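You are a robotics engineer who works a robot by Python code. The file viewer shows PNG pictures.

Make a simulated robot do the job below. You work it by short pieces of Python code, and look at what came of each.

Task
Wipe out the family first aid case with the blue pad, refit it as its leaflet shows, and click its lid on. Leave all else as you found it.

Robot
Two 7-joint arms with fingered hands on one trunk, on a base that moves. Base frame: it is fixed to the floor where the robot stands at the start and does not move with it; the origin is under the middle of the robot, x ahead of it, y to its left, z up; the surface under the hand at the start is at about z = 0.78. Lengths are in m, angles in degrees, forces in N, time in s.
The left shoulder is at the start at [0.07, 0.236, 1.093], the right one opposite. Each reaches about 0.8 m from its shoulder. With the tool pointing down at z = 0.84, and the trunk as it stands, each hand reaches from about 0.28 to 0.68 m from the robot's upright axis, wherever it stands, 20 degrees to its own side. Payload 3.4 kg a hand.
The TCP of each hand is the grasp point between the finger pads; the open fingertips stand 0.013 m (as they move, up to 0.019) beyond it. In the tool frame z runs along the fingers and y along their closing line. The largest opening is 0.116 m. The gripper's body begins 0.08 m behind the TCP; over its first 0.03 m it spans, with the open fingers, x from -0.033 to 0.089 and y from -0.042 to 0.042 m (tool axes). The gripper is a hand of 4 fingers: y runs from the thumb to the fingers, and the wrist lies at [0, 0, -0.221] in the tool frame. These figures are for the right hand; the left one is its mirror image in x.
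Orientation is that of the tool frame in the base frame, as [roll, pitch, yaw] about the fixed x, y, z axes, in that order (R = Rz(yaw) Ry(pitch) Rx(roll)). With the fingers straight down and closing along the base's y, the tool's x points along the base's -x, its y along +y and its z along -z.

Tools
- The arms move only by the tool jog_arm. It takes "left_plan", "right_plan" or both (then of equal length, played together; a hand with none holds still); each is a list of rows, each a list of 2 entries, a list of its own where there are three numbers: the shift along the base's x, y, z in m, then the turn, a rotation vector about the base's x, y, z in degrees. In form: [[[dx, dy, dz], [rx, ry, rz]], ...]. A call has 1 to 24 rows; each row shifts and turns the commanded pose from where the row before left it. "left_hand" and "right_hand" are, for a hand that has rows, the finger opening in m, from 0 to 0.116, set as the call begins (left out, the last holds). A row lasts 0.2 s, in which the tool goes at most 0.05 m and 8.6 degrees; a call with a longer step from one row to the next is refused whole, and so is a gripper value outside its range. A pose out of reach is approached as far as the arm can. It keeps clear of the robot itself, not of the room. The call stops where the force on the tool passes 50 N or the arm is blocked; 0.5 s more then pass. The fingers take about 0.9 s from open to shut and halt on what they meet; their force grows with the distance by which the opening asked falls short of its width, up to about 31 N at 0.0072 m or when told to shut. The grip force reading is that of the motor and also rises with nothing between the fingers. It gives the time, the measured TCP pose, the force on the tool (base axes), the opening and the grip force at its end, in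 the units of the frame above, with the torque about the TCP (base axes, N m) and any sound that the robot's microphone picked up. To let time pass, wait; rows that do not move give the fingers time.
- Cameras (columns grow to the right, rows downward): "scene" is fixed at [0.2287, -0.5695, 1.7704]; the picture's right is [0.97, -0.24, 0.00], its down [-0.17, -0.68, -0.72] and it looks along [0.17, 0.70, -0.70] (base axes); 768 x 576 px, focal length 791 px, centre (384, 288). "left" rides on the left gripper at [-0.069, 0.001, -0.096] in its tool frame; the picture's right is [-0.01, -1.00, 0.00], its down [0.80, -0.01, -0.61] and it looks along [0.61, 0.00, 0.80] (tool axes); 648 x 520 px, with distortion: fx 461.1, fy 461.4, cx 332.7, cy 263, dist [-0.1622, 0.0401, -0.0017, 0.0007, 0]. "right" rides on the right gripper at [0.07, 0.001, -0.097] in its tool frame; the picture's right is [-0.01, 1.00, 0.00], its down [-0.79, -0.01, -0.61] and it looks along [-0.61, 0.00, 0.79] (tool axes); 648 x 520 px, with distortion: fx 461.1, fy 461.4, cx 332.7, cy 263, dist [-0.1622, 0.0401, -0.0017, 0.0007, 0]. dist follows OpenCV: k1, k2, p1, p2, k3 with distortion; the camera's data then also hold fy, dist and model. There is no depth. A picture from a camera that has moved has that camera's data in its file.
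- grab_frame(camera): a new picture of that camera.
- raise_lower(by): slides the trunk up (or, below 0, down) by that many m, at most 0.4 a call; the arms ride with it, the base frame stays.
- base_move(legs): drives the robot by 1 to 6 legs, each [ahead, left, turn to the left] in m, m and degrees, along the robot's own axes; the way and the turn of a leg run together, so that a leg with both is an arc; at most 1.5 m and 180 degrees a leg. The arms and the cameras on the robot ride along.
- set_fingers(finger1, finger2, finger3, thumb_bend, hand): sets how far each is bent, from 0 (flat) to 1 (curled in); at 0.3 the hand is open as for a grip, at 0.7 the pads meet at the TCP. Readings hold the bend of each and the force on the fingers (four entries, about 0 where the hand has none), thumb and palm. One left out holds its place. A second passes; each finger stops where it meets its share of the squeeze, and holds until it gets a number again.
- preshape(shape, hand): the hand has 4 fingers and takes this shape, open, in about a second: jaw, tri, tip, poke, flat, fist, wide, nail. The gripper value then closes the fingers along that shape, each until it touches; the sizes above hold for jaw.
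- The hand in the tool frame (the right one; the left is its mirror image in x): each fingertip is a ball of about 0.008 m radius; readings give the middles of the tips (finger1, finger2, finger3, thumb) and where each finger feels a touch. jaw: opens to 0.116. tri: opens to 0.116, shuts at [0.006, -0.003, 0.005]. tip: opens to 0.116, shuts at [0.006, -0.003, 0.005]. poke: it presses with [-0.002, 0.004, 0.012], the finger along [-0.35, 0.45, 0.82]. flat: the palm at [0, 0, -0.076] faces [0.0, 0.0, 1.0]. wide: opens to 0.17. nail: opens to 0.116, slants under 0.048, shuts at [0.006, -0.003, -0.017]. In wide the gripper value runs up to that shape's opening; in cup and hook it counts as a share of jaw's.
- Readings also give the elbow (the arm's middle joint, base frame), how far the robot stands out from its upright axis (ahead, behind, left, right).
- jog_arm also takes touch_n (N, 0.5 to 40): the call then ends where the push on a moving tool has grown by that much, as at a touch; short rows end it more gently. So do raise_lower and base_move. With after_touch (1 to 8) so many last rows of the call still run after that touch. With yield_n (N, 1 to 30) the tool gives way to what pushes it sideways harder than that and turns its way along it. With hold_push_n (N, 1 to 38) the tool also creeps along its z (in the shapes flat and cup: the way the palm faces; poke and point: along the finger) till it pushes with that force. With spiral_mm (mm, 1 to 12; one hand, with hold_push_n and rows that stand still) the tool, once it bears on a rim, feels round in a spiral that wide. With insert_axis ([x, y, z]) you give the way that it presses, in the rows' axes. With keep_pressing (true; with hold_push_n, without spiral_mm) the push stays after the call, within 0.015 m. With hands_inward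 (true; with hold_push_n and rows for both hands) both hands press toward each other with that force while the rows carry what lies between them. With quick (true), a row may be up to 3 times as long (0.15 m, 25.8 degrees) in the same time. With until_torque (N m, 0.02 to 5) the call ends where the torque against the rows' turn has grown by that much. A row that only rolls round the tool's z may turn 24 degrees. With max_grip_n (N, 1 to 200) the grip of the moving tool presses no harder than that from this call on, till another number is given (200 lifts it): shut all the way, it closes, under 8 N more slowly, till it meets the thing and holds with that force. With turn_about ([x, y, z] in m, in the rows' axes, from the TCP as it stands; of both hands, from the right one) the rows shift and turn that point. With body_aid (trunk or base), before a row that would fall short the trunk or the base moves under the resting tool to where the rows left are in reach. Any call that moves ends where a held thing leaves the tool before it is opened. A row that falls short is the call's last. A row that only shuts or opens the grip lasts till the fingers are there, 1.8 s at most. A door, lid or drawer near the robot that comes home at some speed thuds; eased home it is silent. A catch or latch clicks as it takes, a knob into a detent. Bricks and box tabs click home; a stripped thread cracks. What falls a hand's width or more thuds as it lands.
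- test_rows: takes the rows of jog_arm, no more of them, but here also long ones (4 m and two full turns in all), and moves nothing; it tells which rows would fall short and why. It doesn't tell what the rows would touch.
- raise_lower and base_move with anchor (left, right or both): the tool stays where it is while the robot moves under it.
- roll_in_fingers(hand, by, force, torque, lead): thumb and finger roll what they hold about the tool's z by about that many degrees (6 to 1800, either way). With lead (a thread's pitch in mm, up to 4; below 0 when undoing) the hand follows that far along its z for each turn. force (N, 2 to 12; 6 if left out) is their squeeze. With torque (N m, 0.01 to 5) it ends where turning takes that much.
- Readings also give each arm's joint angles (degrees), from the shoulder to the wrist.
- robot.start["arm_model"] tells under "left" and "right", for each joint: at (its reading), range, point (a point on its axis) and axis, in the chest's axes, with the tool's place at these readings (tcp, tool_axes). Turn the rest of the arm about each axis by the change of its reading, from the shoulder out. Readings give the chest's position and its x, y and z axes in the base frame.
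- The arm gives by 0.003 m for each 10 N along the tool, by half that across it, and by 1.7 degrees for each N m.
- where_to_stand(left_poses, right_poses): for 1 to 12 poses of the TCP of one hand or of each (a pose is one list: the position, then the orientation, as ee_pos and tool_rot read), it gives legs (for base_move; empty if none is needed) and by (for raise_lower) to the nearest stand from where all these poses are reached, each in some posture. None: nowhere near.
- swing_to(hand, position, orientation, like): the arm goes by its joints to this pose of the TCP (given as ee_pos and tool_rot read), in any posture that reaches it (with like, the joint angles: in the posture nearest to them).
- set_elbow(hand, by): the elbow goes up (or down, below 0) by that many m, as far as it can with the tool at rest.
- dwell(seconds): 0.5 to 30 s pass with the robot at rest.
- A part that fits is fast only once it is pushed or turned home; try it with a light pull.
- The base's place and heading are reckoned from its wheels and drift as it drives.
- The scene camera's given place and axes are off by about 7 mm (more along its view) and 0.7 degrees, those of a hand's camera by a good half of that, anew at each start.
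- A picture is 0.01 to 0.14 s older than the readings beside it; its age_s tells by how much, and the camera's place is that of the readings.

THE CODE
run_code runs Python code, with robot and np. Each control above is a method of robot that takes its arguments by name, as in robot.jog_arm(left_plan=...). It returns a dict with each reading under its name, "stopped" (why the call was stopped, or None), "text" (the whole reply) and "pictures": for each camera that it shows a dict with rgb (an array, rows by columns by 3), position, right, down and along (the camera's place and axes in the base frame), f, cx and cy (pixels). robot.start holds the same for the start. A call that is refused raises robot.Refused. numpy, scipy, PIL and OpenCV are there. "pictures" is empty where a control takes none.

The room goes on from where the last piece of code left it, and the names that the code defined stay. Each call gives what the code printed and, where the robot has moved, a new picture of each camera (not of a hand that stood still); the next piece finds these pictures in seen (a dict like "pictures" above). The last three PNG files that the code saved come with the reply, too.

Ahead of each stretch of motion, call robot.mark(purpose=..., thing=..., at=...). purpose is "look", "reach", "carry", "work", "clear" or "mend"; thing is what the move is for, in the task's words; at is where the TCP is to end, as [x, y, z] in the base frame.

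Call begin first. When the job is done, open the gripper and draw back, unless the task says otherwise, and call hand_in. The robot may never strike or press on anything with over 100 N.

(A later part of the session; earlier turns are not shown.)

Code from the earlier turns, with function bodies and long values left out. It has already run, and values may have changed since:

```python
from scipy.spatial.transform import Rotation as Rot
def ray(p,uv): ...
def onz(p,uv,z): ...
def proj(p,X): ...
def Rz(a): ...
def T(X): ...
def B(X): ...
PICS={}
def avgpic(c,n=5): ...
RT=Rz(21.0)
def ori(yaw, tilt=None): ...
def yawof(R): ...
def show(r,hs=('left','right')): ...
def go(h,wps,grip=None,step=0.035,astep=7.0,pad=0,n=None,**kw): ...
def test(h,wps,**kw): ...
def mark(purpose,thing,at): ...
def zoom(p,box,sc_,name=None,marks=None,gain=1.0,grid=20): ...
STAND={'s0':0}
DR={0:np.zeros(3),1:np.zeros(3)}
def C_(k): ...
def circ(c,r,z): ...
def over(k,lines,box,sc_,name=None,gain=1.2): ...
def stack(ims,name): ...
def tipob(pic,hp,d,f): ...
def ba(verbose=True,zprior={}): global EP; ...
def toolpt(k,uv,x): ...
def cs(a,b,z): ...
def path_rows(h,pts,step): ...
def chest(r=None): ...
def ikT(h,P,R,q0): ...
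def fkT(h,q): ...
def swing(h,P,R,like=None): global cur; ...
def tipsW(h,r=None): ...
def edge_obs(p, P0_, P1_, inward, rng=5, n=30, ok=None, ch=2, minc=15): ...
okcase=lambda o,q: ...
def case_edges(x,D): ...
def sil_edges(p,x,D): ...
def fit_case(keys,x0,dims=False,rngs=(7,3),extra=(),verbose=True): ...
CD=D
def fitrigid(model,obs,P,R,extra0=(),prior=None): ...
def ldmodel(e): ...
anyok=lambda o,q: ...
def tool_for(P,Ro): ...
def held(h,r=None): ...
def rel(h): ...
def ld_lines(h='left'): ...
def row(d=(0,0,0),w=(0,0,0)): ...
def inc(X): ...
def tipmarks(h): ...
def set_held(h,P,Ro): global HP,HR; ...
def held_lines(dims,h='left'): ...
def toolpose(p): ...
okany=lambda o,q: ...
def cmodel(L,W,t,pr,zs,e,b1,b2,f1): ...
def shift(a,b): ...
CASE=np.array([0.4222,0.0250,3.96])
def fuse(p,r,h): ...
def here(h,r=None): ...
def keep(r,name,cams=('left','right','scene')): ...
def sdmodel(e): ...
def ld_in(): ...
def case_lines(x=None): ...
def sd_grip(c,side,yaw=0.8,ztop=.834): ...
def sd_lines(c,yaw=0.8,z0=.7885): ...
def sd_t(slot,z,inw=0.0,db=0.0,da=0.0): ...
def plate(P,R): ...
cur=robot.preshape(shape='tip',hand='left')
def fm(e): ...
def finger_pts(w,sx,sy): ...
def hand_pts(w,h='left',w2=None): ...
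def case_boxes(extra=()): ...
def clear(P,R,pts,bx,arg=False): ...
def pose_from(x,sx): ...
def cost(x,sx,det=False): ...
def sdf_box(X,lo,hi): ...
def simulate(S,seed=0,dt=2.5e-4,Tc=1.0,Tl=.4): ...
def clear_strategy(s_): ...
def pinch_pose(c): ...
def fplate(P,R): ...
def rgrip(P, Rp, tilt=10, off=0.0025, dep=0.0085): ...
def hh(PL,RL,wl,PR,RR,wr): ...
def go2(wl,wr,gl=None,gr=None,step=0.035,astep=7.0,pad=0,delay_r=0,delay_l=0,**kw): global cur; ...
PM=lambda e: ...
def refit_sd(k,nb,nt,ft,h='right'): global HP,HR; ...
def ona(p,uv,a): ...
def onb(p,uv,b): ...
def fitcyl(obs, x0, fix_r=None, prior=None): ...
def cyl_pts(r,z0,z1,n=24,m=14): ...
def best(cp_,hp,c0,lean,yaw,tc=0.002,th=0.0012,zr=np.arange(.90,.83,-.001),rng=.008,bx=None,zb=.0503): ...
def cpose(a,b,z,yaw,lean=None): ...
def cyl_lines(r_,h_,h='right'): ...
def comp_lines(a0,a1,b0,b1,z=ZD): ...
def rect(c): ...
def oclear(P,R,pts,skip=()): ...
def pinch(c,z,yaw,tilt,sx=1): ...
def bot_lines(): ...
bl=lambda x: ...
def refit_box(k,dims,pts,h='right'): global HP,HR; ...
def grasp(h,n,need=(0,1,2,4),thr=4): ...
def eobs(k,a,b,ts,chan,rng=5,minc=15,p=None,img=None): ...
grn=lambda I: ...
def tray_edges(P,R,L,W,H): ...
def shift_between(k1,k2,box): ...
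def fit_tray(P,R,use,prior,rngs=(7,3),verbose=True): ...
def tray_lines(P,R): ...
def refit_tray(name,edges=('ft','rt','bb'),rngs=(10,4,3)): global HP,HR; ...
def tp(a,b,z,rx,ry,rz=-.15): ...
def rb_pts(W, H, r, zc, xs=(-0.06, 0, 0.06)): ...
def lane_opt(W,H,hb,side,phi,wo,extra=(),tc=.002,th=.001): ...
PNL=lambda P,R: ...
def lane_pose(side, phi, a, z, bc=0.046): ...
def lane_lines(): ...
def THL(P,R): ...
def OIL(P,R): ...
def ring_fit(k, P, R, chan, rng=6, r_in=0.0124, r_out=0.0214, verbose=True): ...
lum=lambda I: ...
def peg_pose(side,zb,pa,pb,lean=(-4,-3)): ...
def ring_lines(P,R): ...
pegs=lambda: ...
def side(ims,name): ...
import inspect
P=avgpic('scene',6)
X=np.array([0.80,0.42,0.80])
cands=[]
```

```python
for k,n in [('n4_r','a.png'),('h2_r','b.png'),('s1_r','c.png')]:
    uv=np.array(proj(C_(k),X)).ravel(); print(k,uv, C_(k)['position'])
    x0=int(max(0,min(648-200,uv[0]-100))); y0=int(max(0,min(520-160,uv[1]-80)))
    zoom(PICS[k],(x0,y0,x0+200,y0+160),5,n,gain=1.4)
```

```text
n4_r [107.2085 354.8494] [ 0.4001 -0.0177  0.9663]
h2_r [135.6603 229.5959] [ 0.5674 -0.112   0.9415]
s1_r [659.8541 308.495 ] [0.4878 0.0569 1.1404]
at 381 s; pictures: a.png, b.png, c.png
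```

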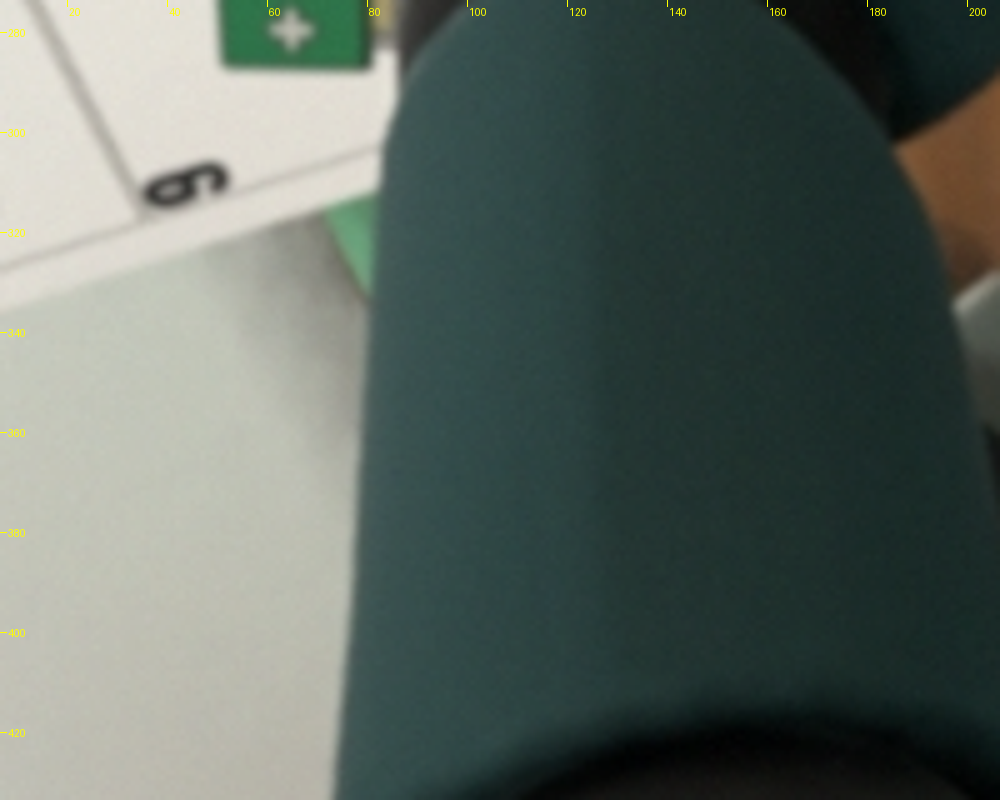

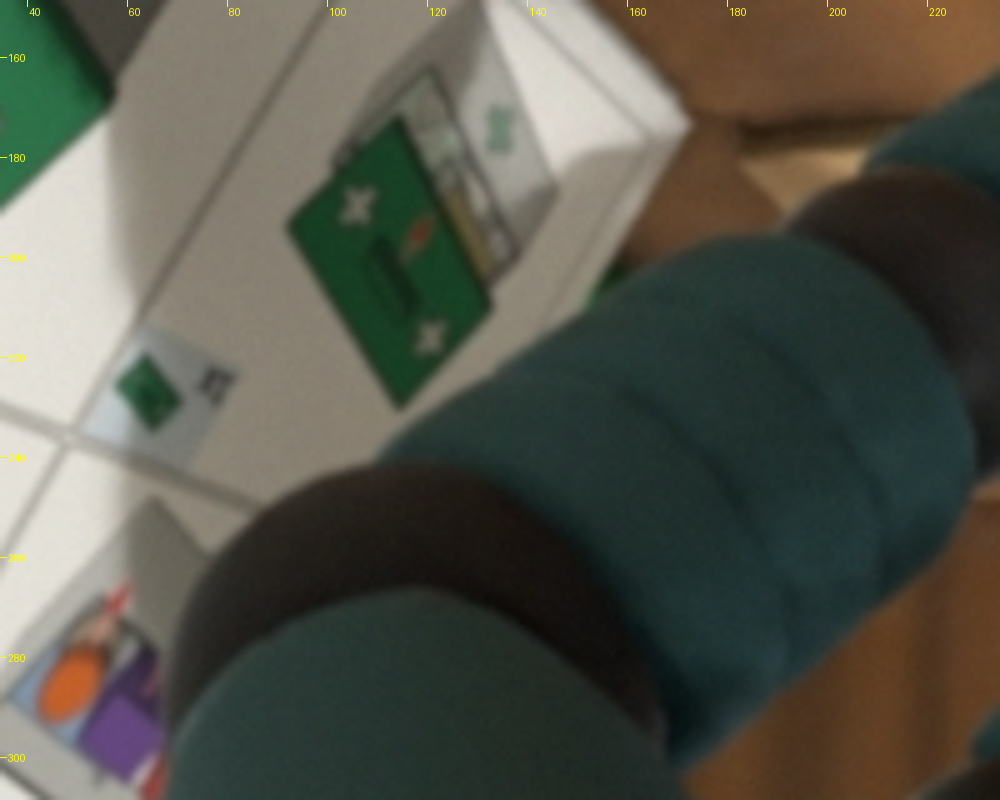

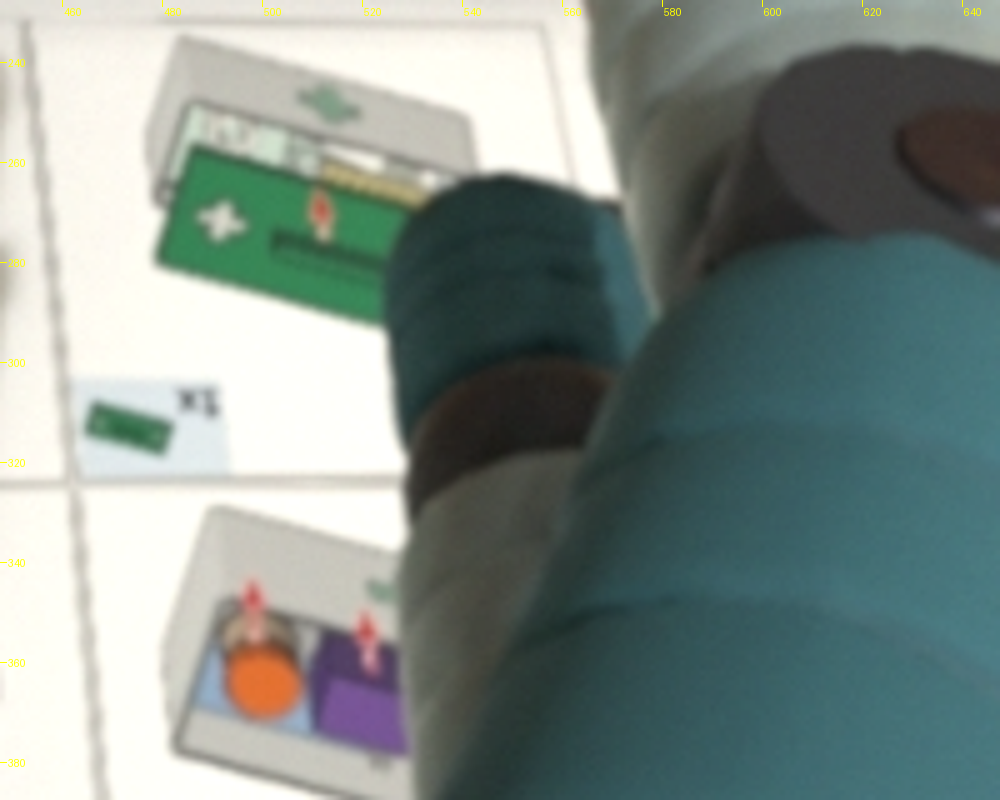

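```python
zoom(PICS['s0_s'],(0,0,768,576),1.5,'a.png',grid=50,gain=1.3)
zoom(PICS['w2_s'],(0,150,420,576),2.5,'b.png',grid=50,gain=1.6)
c=C_('L0_s')
for uv,z in [((400,130),0.783),((457,176),0.783),((768,420),0.783),((420,248),0.783),((578,391),0.783),((658,342),0.783),((325,155),0.783),((400,545),0.783),((250,322),0.788)]:
    print(uv,onz(c,uv,z))
print(robot.start['text'][:3000])
```

```text
(400, 130) [0.9105 0.6383 0.783 ]
(457, 176) [0.9107 0.4265 0.783 ]
(768, 420) [ 0.9229 -0.3449  0.783 ]
(420, 248) [0.7086 0.2808 0.783 ]
(578, 391) [ 0.7163 -0.1399  0.783 ]
(658, 342) [ 0.9047 -0.1378  0.783 ]
(325, 155) [0.716  0.6459 0.783 ]
(400, 545) [ 0.3277 -0.2003  0.783 ]
(250, 322) [0.3471 0.2795 0.788 ]
t: 0.0
left_ee_pos: [0.353, 0.3177, 0.9883]
left_tool_rot: [-179.9, -0.1, 180.0]
left_ft_force: [0.1, -0.4, -0.7]
left_torque: [0.02, 0.03, 0.01]
left_finger_gap: 0.1157
left_finger_force: 0.0
left_shape: jaw
left_bend: [0.3, 0.3, 0.3, 0.3]
left_finger forces: [0.0, 0.0, 0.0, 0.0, 0.0, 0.1]
left_fingertips: [[-0.0182, 0.0668, 0.005], [0.0194, 0.0658, 0.0042], [0.0194, -0.0664, 0.0052], [-0.0189, -0.0651, 0.0051]]
left_joint angles: [-1.4, 111.1, 17.5, 125.9, -63.8, 89.8, -50.6]
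left_elbow: [0.0997, 0.4883, 1.1993]
right_ee_pos: [0.4737, 0.0292, 0.9549]
right_tool_rot: [-179.9, -0.1, 180.0]
right_ft_force: [-0.6, 0.2, 0.1]
right_torque: [0.03, -0.01, 0.03]
right_finger_gap: 0.1158
right_finger_force: 0.2
right_shape: jaw
right_bend: [0.3, 0.3, 0.3, 0.3]
right_finger forces: [0.0, 0.0, 0.1, 0.0, 0.0, 0.0]
right_fingertips: [[0.0192, 0.0655, 0.0051], [-0.0189, 0.0661, 0.0047], [-0.019, -0.0666, 0.0051], [0.0187, -0.0661, 0.0055]]
right_joint angles: [97.9, 7.8, -84.9, 77.1, -83.7, 97.7, 160.1]
right_elbow: [0.3427, -0.246, 1.1338]
trunk travel left (down, up): [-0.6, 0.34]
robot x, y, heading: [-0.003, 0.0017, 0.2]
stands out: [0.519, 0.263, 0.565, 0.306]
chest position: [0.0037, 0.0015, 1.093]
chest axes: [[1.0, 0.0, -0.0024], [0.0, 1.0, -0.0014], [0.0024, 0.0014, 1.0]]
at 381 s; pictures: a.png, b.png
```

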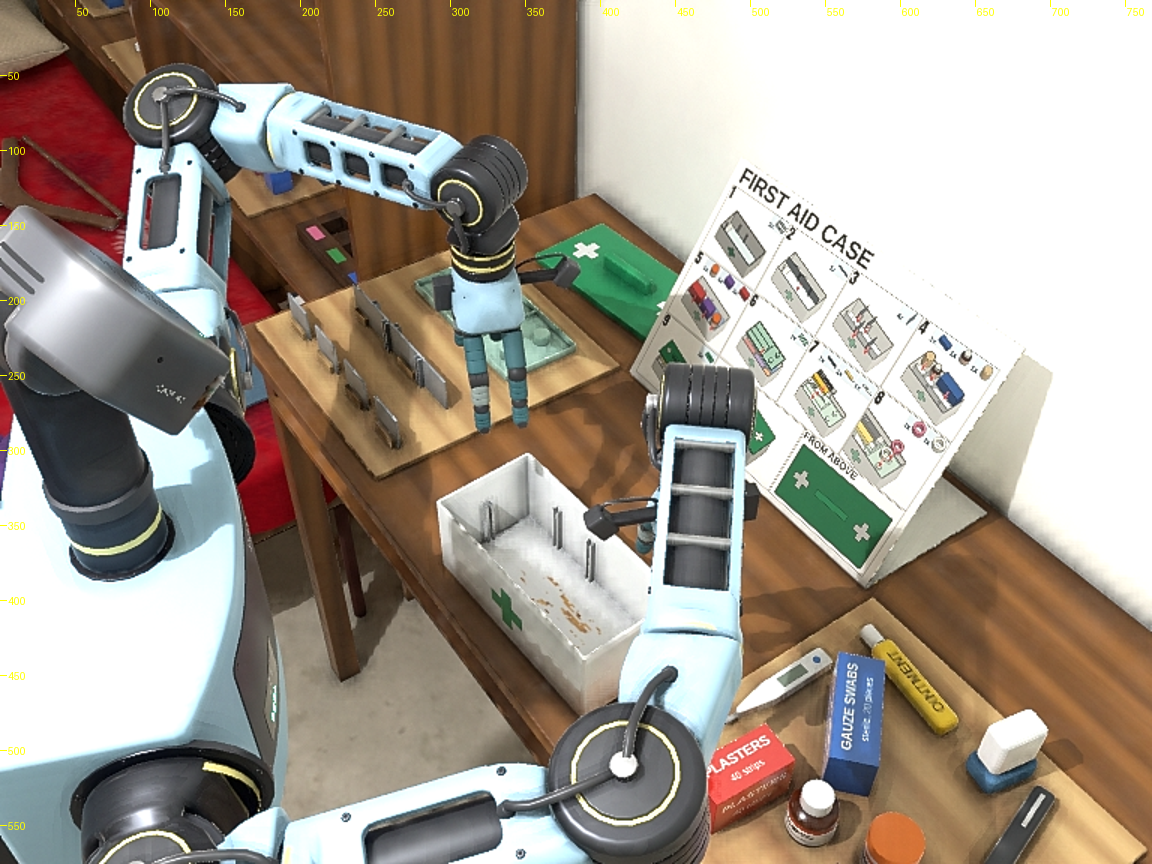

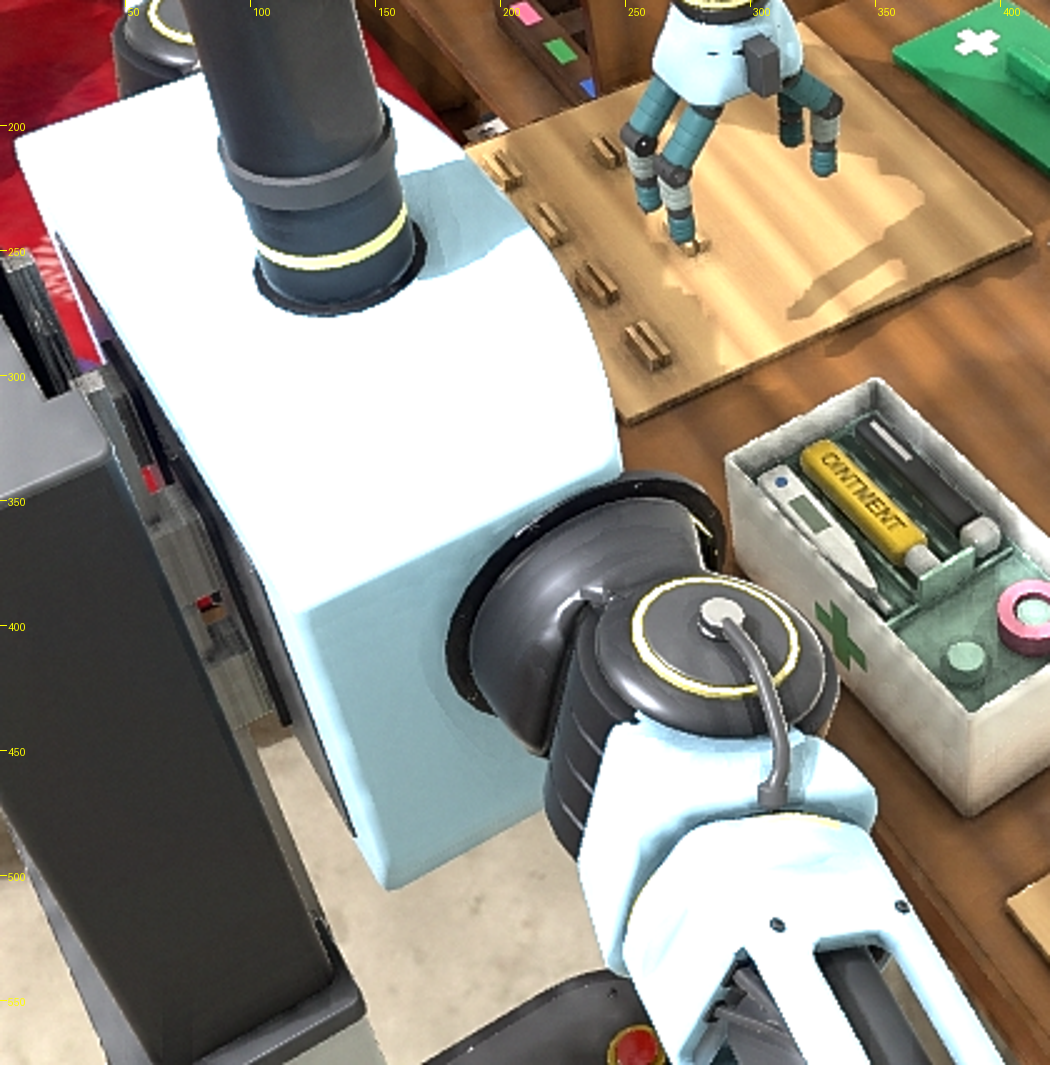

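```python
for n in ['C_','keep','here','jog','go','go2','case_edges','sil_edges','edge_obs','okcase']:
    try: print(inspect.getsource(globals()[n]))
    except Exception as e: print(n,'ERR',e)
print(STAND if len(str(STAND))<300 else str(STAND)[:300]); print(CD)
def bpose(p,R):
    return [float(x) for x in B(p)]+[float(x) for x in Rot.from_matrix(RT@R).as_euler('xyz',degrees=True)]
try:
    w=robot.where_to_stand(left_poses=[bpose([0.805,0.422,0.812],ori(276.4)),bpose([0.79,0.43,0.92],ori(276.4)),bpose([0.422,0.025,0.90],ori(274))])
    print(w['text'])
except Exception as e: print(e)
c=C_('w2_s')
for uv in [(120,393),(155,505),(248,340)]:
    o,d=ray(c,uv) if isinstance(ray(c,uv),tuple) else (np.array(c['position']),ray(c,uv))
    for v in (-0.11,-0.13,-0.15):
        print(uv,o+d*(v-o[1])/d[1])
```

```text
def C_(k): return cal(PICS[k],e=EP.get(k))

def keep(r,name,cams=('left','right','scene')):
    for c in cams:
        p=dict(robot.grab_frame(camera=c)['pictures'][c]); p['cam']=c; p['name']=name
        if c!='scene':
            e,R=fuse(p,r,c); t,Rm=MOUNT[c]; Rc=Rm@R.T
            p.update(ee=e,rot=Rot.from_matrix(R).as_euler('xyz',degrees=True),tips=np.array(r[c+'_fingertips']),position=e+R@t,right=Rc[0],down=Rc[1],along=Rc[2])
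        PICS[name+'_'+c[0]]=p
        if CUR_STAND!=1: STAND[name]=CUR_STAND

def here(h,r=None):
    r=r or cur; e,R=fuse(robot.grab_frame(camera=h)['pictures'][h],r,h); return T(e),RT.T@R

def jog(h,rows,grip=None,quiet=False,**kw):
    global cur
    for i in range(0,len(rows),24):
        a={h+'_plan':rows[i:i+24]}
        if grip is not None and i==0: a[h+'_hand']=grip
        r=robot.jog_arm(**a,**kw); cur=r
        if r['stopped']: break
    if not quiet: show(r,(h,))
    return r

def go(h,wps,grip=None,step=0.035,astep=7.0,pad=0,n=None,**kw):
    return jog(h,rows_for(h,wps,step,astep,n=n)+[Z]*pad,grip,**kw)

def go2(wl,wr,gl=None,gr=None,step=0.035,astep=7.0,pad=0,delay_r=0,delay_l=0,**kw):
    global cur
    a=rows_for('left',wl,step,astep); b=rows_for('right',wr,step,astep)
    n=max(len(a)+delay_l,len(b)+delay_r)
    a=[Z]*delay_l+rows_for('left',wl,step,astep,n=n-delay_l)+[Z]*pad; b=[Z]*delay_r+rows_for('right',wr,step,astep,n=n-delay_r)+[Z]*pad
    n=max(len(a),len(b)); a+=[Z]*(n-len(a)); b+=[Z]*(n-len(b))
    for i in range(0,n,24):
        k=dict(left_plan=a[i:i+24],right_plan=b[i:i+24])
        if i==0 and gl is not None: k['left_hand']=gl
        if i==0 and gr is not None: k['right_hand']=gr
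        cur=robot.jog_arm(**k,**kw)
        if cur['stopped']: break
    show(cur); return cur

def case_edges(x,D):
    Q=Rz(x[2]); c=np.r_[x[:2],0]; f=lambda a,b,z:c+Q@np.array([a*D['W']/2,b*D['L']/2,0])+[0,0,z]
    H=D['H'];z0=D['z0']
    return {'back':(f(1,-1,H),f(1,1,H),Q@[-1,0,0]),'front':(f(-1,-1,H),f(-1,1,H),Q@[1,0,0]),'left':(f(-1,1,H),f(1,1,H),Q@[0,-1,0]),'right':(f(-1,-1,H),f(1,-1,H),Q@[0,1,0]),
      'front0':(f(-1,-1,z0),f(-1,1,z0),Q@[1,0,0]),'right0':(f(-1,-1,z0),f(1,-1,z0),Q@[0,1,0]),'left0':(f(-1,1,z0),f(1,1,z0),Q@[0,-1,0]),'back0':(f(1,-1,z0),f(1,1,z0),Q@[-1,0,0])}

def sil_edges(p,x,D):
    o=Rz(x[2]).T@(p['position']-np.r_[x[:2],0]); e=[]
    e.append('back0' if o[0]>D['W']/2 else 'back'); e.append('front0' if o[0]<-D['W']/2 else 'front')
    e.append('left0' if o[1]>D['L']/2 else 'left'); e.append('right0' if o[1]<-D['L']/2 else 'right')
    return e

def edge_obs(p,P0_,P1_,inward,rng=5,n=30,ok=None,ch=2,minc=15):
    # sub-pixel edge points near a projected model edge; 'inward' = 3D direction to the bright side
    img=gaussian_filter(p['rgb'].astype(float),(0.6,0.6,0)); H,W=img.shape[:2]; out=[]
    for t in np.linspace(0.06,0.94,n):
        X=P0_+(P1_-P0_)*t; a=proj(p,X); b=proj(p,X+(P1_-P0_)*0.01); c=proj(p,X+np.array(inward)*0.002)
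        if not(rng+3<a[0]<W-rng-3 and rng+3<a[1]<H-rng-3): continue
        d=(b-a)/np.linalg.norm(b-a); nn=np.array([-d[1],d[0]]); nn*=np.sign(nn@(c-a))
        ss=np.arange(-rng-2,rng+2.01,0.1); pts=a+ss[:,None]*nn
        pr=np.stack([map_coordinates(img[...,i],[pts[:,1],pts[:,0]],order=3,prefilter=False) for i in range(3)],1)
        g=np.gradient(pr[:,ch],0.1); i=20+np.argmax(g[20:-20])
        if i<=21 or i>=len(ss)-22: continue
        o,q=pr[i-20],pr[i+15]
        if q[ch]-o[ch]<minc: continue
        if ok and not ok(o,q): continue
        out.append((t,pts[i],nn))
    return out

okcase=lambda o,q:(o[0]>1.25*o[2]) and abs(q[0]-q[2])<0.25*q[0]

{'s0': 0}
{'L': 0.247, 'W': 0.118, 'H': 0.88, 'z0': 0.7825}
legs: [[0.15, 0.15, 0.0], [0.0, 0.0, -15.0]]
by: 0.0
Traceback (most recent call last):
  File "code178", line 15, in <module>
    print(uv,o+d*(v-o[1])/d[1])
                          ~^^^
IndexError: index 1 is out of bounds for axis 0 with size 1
at 381 s; pictures: scene
```

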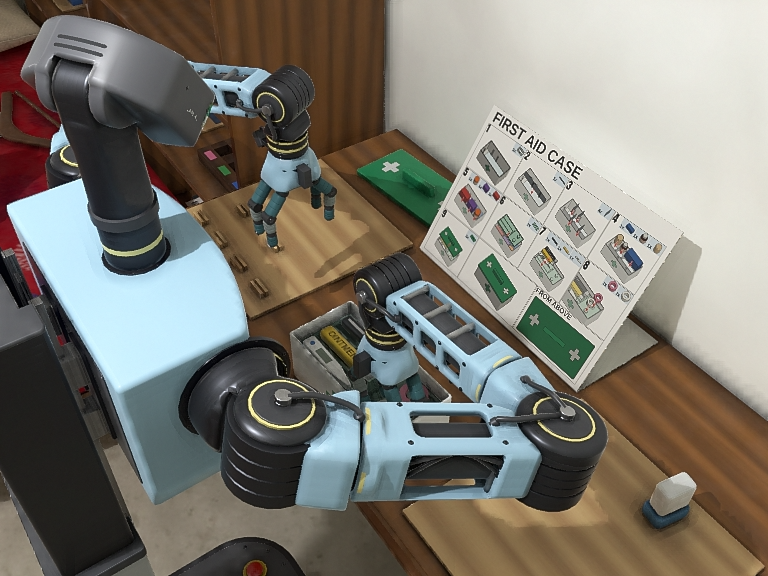

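```python
c=C_('w2_s'); o=np.array(c['position'])
for uv in [(120,393),(155,505),(248,340)]:
    d=onz(c,uv,0.5)-o
    print(uv,[ (o+d*(v-o[1])/d[1]).round(3).tolist() for v in (-0.11,-0.14)])
print(robot.start['arm_model']['left'] if len(str(robot.start['arm_model']['left']))<1800 else '')
cp,cR=chest(); print(cp,cR)
```

```text
(120, 393) [[0.064, -0.11, 1.199], [0.06, -0.14, 1.232]]
(155, 505) [[0.06, -0.11, 1.008], [0.057, -0.14, 1.053]]
(248, 340) [[0.194, -0.11, 1.192], [0.183, -0.14, 1.226]]
{'at': [-1.38, 111.08, 17.46, 125.88, -63.84, 89.8, -50.64], 'range': [[-66.0, 170.0], [-23.0, 147.0], [-147.0, 147.0], [2.0, 144.0], [-164.0, 164.0], [-115.0, 115.0], [-172.0, 172.0]], 'point': [[0.0673, 0.1677, 0.0005], [0.0673, 0.2346, 0.0006], [0.068, 0.3111, 0.0302], [0.097, 0.4865, 0.1067], [0.1884, 0.4448, 0.1193], [0.3479, 0.3139, 0.119], [0.3481, 0.314, 0.064]], 'axis': [[0.0, -1.0, -0.0014], [0.9998, 0.0, -0.0217], [-0.0078, -0.9326, -0.3609], [0.2807, 0.3443, -0.8959], [-0.7731, 0.6343, 0.0015], [0.6343, 0.7731, 0.0039], [-0.004, -0.0017, 1.0]], 'slides': [False, False, False, False, False, False, False], 'tcp': [0.3488, 0.3143, -0.1024], 'tool_axes': [[-1.0, 0.0001, -0.004], [0.0001, 1.0, 0.0017], [0.004, 0.0017, -1.0]]}
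[0.0898 0.0205 1.1685] [[ 0.9996 -0.0277  0.0023]
 [ 0.0277  0.9996  0.0007]
 [-0.0023 -0.0007  1.    ]]
at 381 s; pictures: none, as the robot has not moved
```

```python
cp0,cR0=chest()
def trial(u,v,hd):
    global cp,cR
    cp=np.array([u,v,cp0[2]]); cR=Rz(hd)
    print('stand',u,v,hd)
    q=cur['left_joint angles']
    for nm,P_,R_ in [('lid',[0.805,0.422,0.812],ori(276.4)),('up',[0.79,0.43,0.92],ori(276.4)),('mid',[0.58,0.30,0.95],ori(275)),('case',[0.422,0.025,0.90],ori(274))]:
        q,e=ikT('left',P_,R_,q); print('  L',nm,q.round(0),round(e,1),'elbow',fkT('left',q)[2][3].round(2))
    q,e=ikT('right',[0.43,-0.19,0.95],ori(274),[75,60,-90,120,-95,90,-90]); print('  R',q.round(0),round(e,1),'elbow',fkT('right',q)[2][3].round(2))
trial(0.14,0.15,-22); trial(0.16,0.15,-20); trial(0.17,0.17,-18)
cp,cR=cp0,cR0
```

```text
stand 0.14 0.15 -22
  L lid [ 70.  59. -85.  55. -92.  74.  25.] 0.0 elbow [0.52 0.49 1.12]
  L up [ 86.  68. -90.  69. -90.  86.  29.] 0.0 elbow [0.5  0.52 1.16]
  L mid [ 77.  84. -77. 131. -90.  91.  73.] 0.0 elbow [0.44 0.57 1.16]
  L case [  97.   16. -105.  118.  -90.   76.  127.] 0.0 elbow [0.56 0.29 1.2 ]
  R [ 98.  60. -98. 122. -87.  87.  36.] 0.0 elbow [ 0.18 -0.36  1.19]
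stand 0.16 0.15 -20
  L lid [ 70.  60. -85.  62. -93.  74.  28.] 0.0 elbow [0.52 0.5  1.12]
  L up [ 86.  69. -90.  74. -90.  86.  32.] 0.0 elbow [0.5  0.53 1.16]
  L mid [ 81.  83. -80. 134. -90.  91.  76.] 0.0 elbow [0.45 0.58 1.16]
  L case [  98.   12. -104.  118.  -89.   75.  129.] 0.0 elbow [0.57 0.28 1.2 ]
  R [ 95.  67. -95. 129. -88.  89.  37.] 0.0 elbow [ 0.18 -0.37  1.18]
stand 0.17 0.17 -18
  L lid [ 71.  57. -87.  64. -94.  75.  32.] 0.0 elbow [0.53 0.52 1.12]
  L up [ 88.  65. -92.  77. -90.  86.  36.] 0.0 elbow [0.51 0.55 1.16]
  L mid [ 90.  75. -90. 133. -90.  90.  81.] 0.0 elbow [0.48 0.59 1.17]
  L case [  97.    5. -103.  112.  -88.   76.  129.] 0.0 elbow [0.57 0.28 1.2 ]
  R [ 90.  76. -90. 131. -90.  90.  33.] 0.0 elbow [ 0.17 -0.35  1.17]
at 381 s; pictures: none, as the robot has not moved
```

```python
b0=T(np.r_[cur['robot x, y, heading'][:2],0]); h0=cur['robot x, y, heading'][2]-21
b1=np.array([0.15,0.115,0]); h1=-22.
def pre(P,R): # pose now that rides to (P,R) with the base
    Q=Rz(h0-h1); return b0+Q@(np.array(P)-b1),Q@R
OBS=(np.array([0.437,-0.19,0.935]),ori(274,[12,0,0]))
Pp,Rp=pre(*OBS); print(b0,h0,Pp,yawof(Rp))
p0,R0=here('right')
up=p0-R0[:,2]*0.05
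test('right',[(up,R0),(up+np.array([0.02,-0.03,0.02]),ori(350,[3,0,0])),(Pp,Rp)])
mark('clear','white tape',up)
r=go('right',[(up,R0)],step=0.018)
keep(r,'w6')
```

```text
[0.0911 0.0145 0.    ] 1.6999999999999993 [ 0.4764 -0.1494  0.935 ] 297.78906254782993
12 every row is in reach
right fingertips at the last pose, as now bent (base frame): [[0.494, 0.001, 0.926], [0.465, 0.024, 0.935], [0.499, 0.063, 0.935], [0.527, 0.038, 0.927]]
t 382.2 stopped: None
right pos [ 0.4079 -0.0489  0.9228] yaw 3.9 z-axis [-0.0496 -0.077  -0.9958] F [-0.4  0.4  0.4] M [ 0.    0.03 -0.03] gap 0.0352 grip 0.0 [0.0, 0.0, 0.0, 0.0, 0.1, 0.0] q [81.5, 33.8, -87.2, 126.6, -93.9, 96.8, 0.2]
  | right joints allow a turn about the tool's z of: [170.0, -170.0]
at 382 s; pictures: scene, right
```

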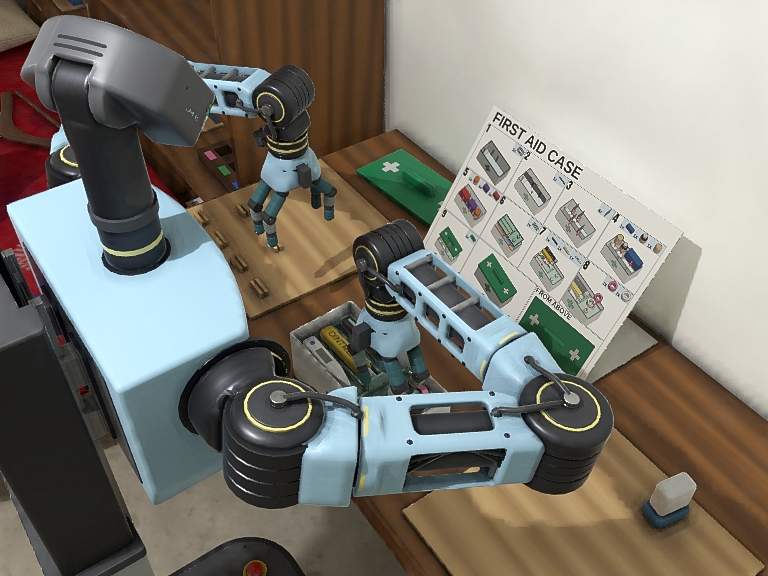

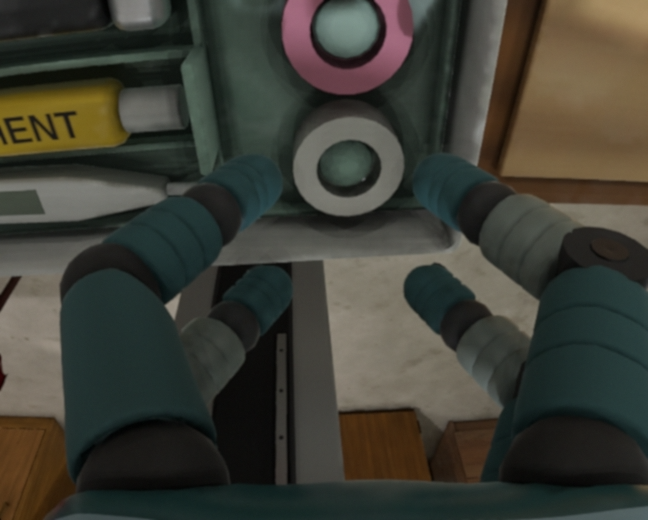

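```python
p0,R0=here('right')
mark('clear','white tape',Pp)
r=go('right',[(p0+np.array([0.018,-0.025,0.014]),ori(347,[0,0,0])),(Pp,Rp)],grip=0.116)
keep(r,'w7')
ls=ring_lines(cs(-.0245,-.0778,.8635),Rz(0))+ring_lines(cs(.0255,-.0778,.8635),Rz(0))+case_lines()[:8]
over('w7_r',ls,(100,100,560,480),2.4,'a.png',gain=1.4)
over('w6_r',ls,(200,0,520,280),3,'b.png',gain=1.2)
```

```text
t 385.5 stopped: None
right pos [ 0.4751 -0.1495  0.9346] yaw 297.6 z-axis [-0.0898  0.1932 -0.9771] F [ 0.5 -0.6  0.6] M [0.02 0.   0.03] gap 0.1156 grip 0.0 [0.1, 0.0, 0.1, 0.0, 0.0, 0.1] q [77.0, 62.8, -78.9, 122.3, -85.3, 85.5, 32.6]
  | right joints allow a turn about the tool's z of: [140.0, -200.0]
at 386 s; pictures: scene, right, a.png, b.png
```

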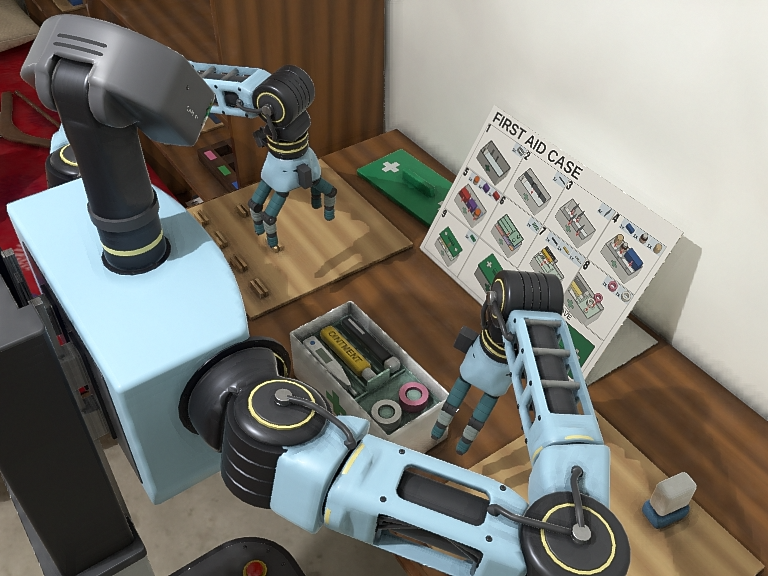

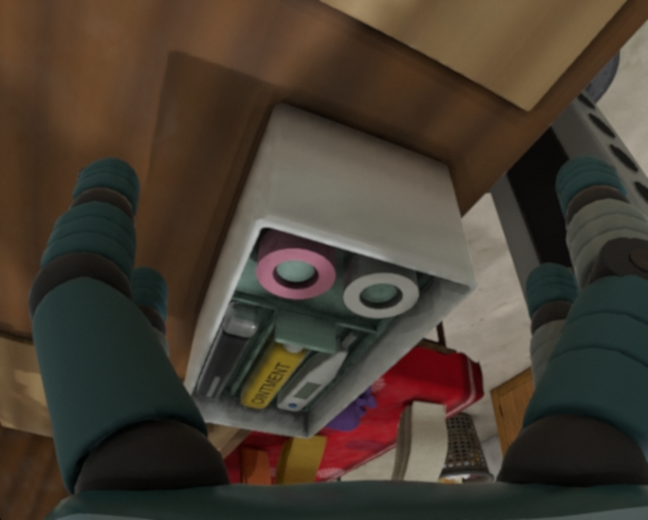

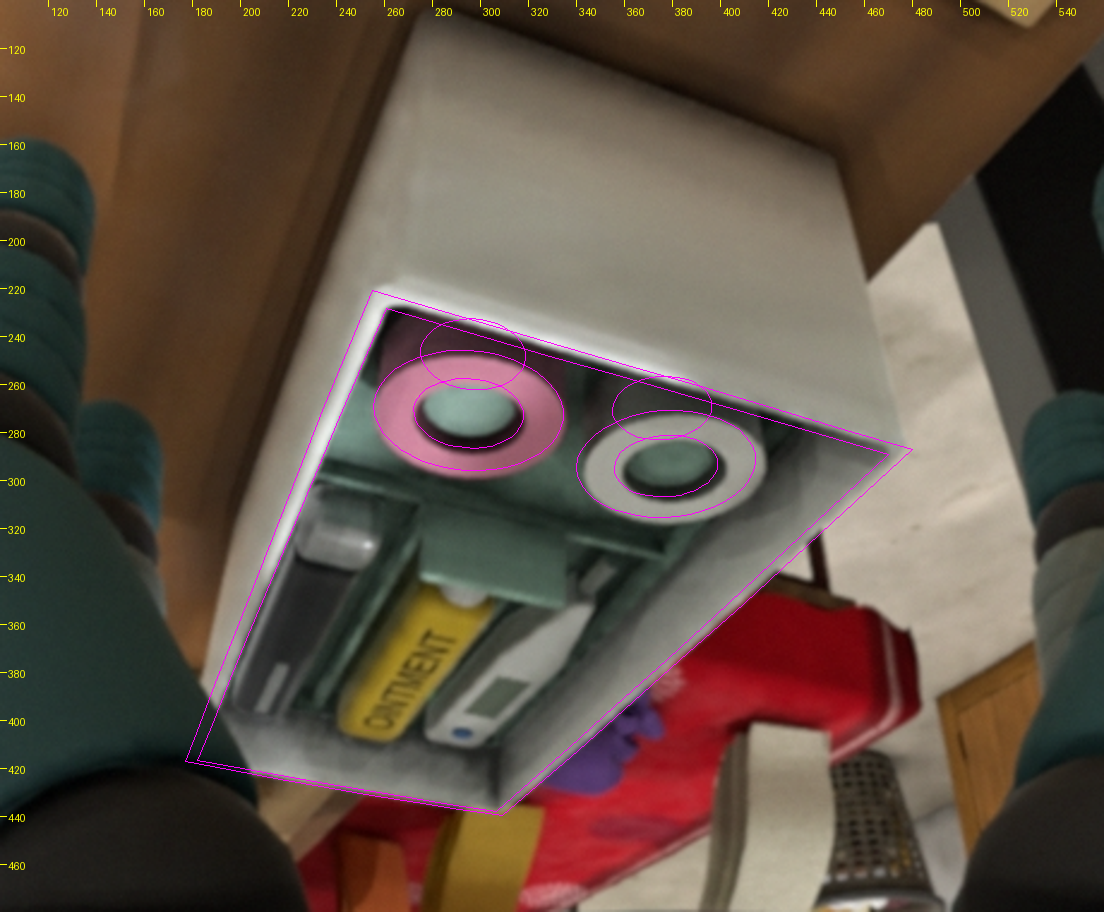

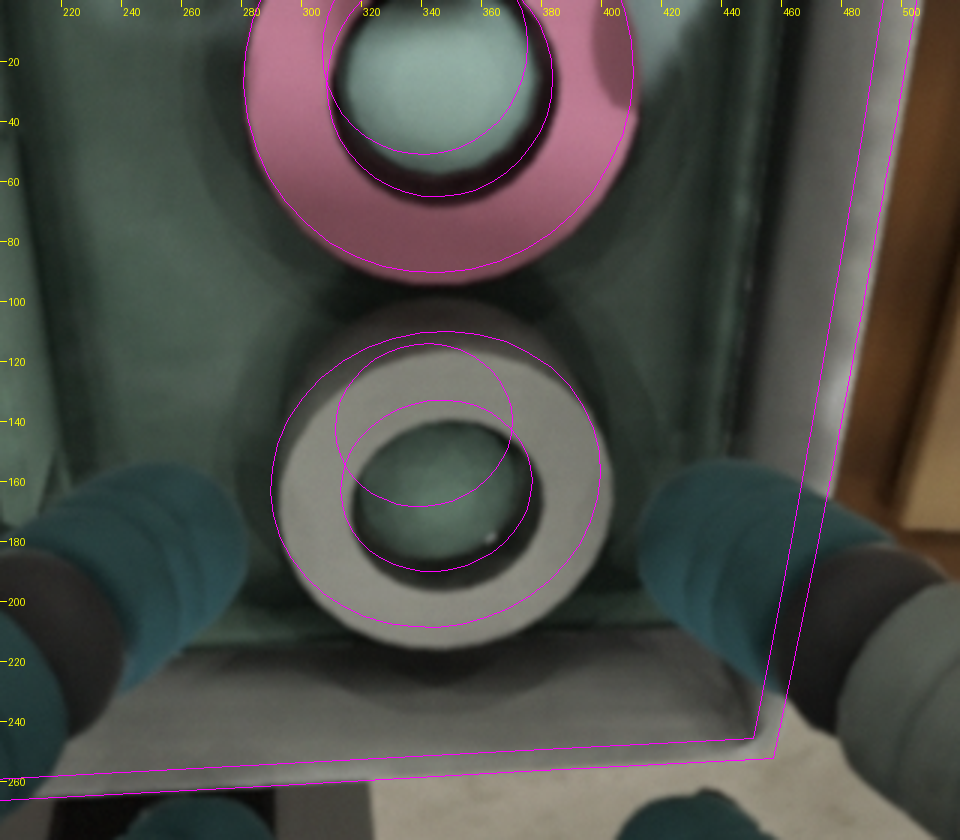

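```python
c=C_('w7_r'); s=C_('s0_s'); s2=C_('w7_s')
for z in (0,0.2,0.45):
    print(z,'corner',onz(c,(480,365),z).round(2),onz(c,(420,343),z).round(2),'purple',onz(c,(355,410),z).round(2),'| scene',onz(s,(168,355),z).round(2),onz(s,(195,347),z).round(2),'purple',onz(s,(2,300),z).round(2),onz(s2,(33,297),z).round(2))
zoom(PICS['w7_r'],(300,300,560,500),4,'a.png',gain=1.4)
print(cur['stands out'])
```

```text
0 corner [-0.98  1.18  0.  ] [-0.6   1.14  0.  ] purple [-0.7   1.91  0.  ] | scene [0.36 1.01 0.  ] [0.44 1.   0.  ] purple [0.01 1.51 0.  ] [0.1  1.47 0.  ]
0.2 corner [-0.68  0.91  0.2 ] [-0.38  0.87  0.2 ] purple [-0.46  1.49  0.2 ] | scene [0.32 0.83 0.2 ] [0.39 0.81 0.2 ] purple [0.01 1.27 0.2 ] [0.09 1.24 0.2 ]
0.45 corner [-0.32  0.56  0.45] [-0.1   0.54  0.45] purple [-0.16  0.97  0.45] | scene [0.27 0.6  0.45] [0.33 0.59 0.45] purple [0.01 0.97 0.45] [0.07 0.94 0.45]
[0.461, 0.263, 0.549, 0.533]
at 386 s; pictures: a.png
```

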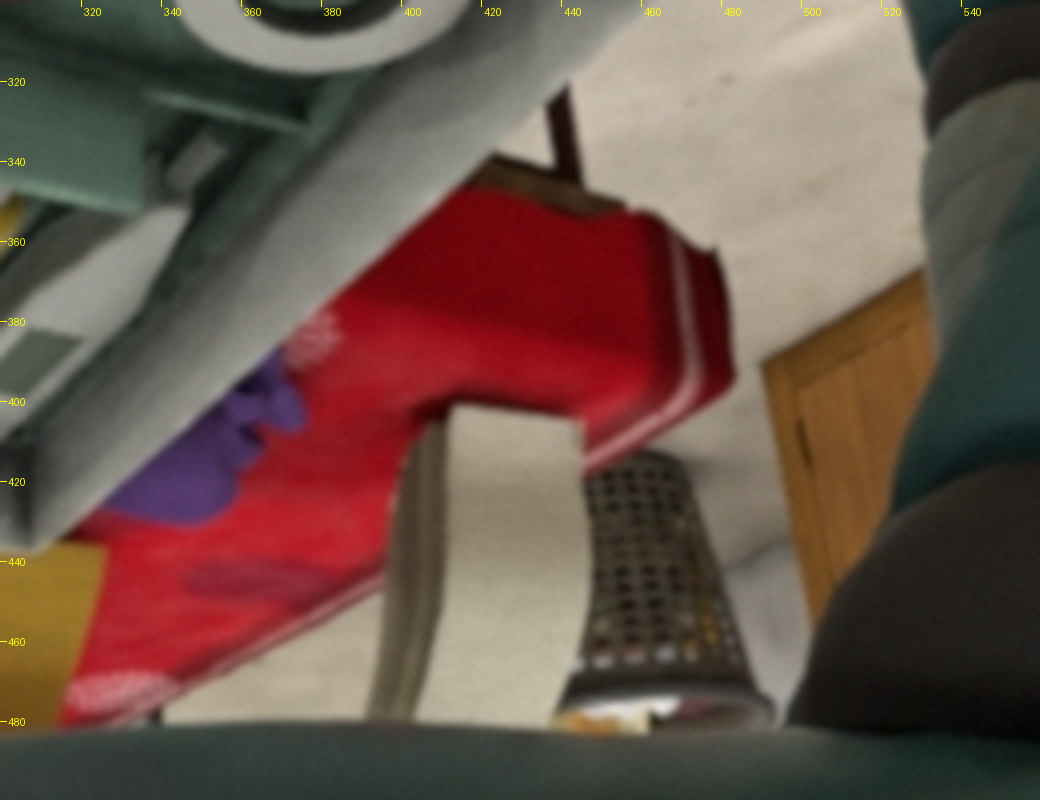

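```python
d=Rz(-h0)@(b1-b0); th=h1-h0
leg=Rz(-th/2)@d/np.sinc(np.radians(th/2)/np.pi)
print(d,leg,th)
pl,Rl=here('left')
mark('reach','lid',b1+Rz(th)@(pl-b0))
r=robot.base_move(legs=[[float(leg[0]),float(leg[1]),float(th)]]); cur=r
show(r); print(T(np.r_[r['robot x, y, heading'][:2],0]),r['robot x, y, heading'][2]-21, T(r['left_elbow']),T(r['right_elbow']))
CUR_STAND=2; DR[2]=np.zeros(3)
keep(r,'L1')
cp,cR=chest()
```

```text
[0.0619 0.0987 0.    ] [0.0406 0.1101 0.    ] -23.7
t 387.3 stopped: None
left pos [0.5648 0.1992 0.9859] yaw 250.2 z-axis [ 0.0017  0.0024 -1.    ] F [ 0.3 -0.2  0.4] M [-0.01  0.    0.  ] gap 0.0894 grip 0.1 [0.0, 0.0, 0.1, 0.1, 0.0, 0.0] q [79.4, 69.3, -70.8, 131.9, -86.6, 99.4, 64.4]
right pos [ 0.4347 -0.1895  0.9353] yaw 274.1 z-axis [-0.0036  0.2149 -0.9766] F [ 1.  -0.1  0.5] M [ 0.03 -0.    0.  ] gap 0.1156 grip 0.1 [0.0, 0.0, 0.1, 0.0, 0.0, 0.1] q [77.0, 62.9, -79.0, 122.3, -85.3, 85.4, 32.6]
[0.1476 0.1214 0.    ] -22.2 [0.5059 0.4948 1.1574] [ 0.1724 -0.3911  1.1404]
at 387 s; pictures: scene, right, left
```

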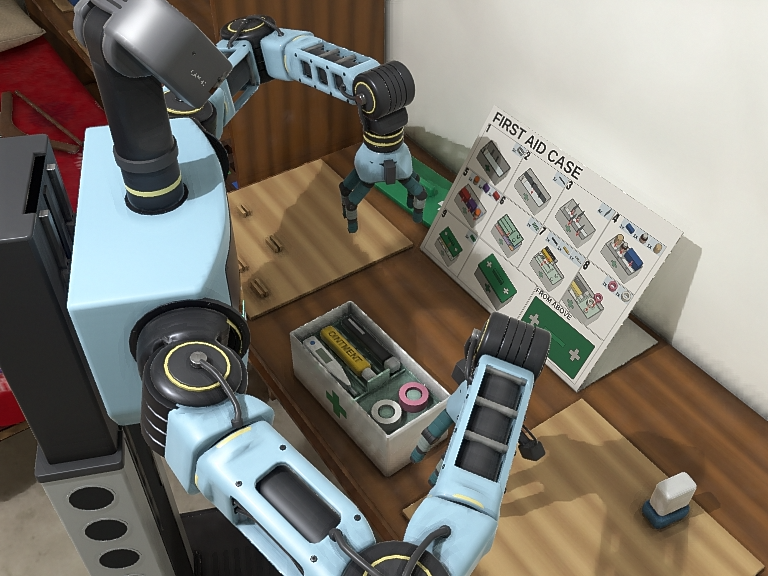

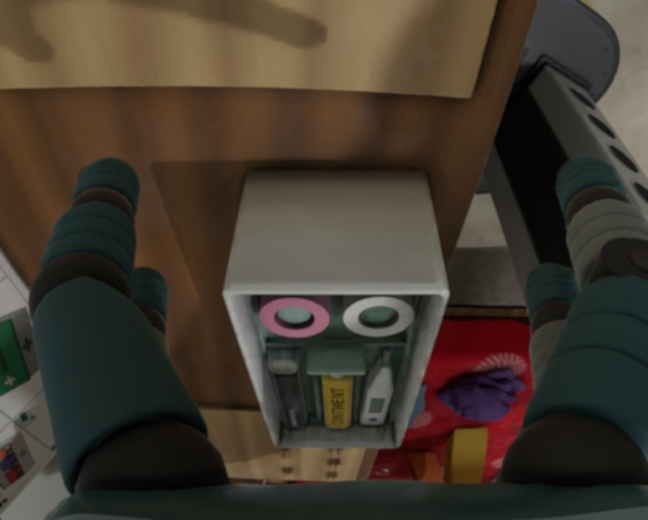

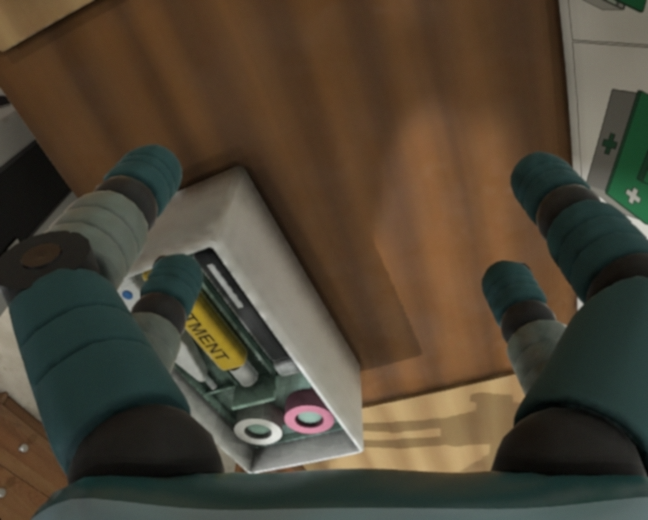

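```python
CASE1=np.array(CASE)
for ks in (['w7_r'],['L1_r'],['L1_l'],['L1_r','L1_l'],['L1_s']):
    x,D=fit_case(ks,CASE1,rngs=(12,6,3)); print(ks,x)
x,D=fit_case(['L1_r','L1_l'],CASE1,rngs=(12,6,3),verbose=False)
over('L1_r',case_lines(x)[:8],(180,140,500,470),3,'a.png',gain=1.4)
over('L1_l',case_lines(x)[:8],(90,140,410,490),3,'b.png',gain=1.4)
```

```text
{('w7_r', 'back0'): (7, -0.18), ('w7_r', 'front'): (14, -0.08), ('w7_r', 'left'): (25, 0.0)}
['w7_r'] [0.423  0.0235 4.114 ]
{('L1_r', 'back'): (30, 0.31), ('L1_r', 'front'): (18, 0.99), ('L1_r', 'left'): (18, 0.09)}
['L1_r'] [0.4239 0.0309 3.8139]
{('L1_l', 'back0'): (13, 0.01), ('L1_l', 'front'): (2, 0.11), ('L1_l', 'left0'): (1, 1.59), ('L1_l', 'right'): (24, 0.05)}
['L1_l'] [0.4235 0.0257 3.9215]
{('L1_r', 'back'): (30, 0.7), ('L1_r', 'front'): (19, 0.8), ('L1_r', 'left'): (18, 1.64), ('L1_l', 'back0'): (13, -0.3), ('L1_l', 'front'): (2, 0.6), ('L1_l', 'left0'): (1, 1.08), ('L1_l', 'right'): (24, 0.31)}
['L1_r', 'L1_l'] [0.4239 0.0261 4.0187]
{('L1_s', 'back'): (30, 0.01), ('L1_s', 'left'): (30, 0.01), ('L1_s', 'right0'): (14, 0.05)}
['L1_s'] [0.4222 0.0248 3.8994]
at 387 s; pictures: a.png, b.png
```

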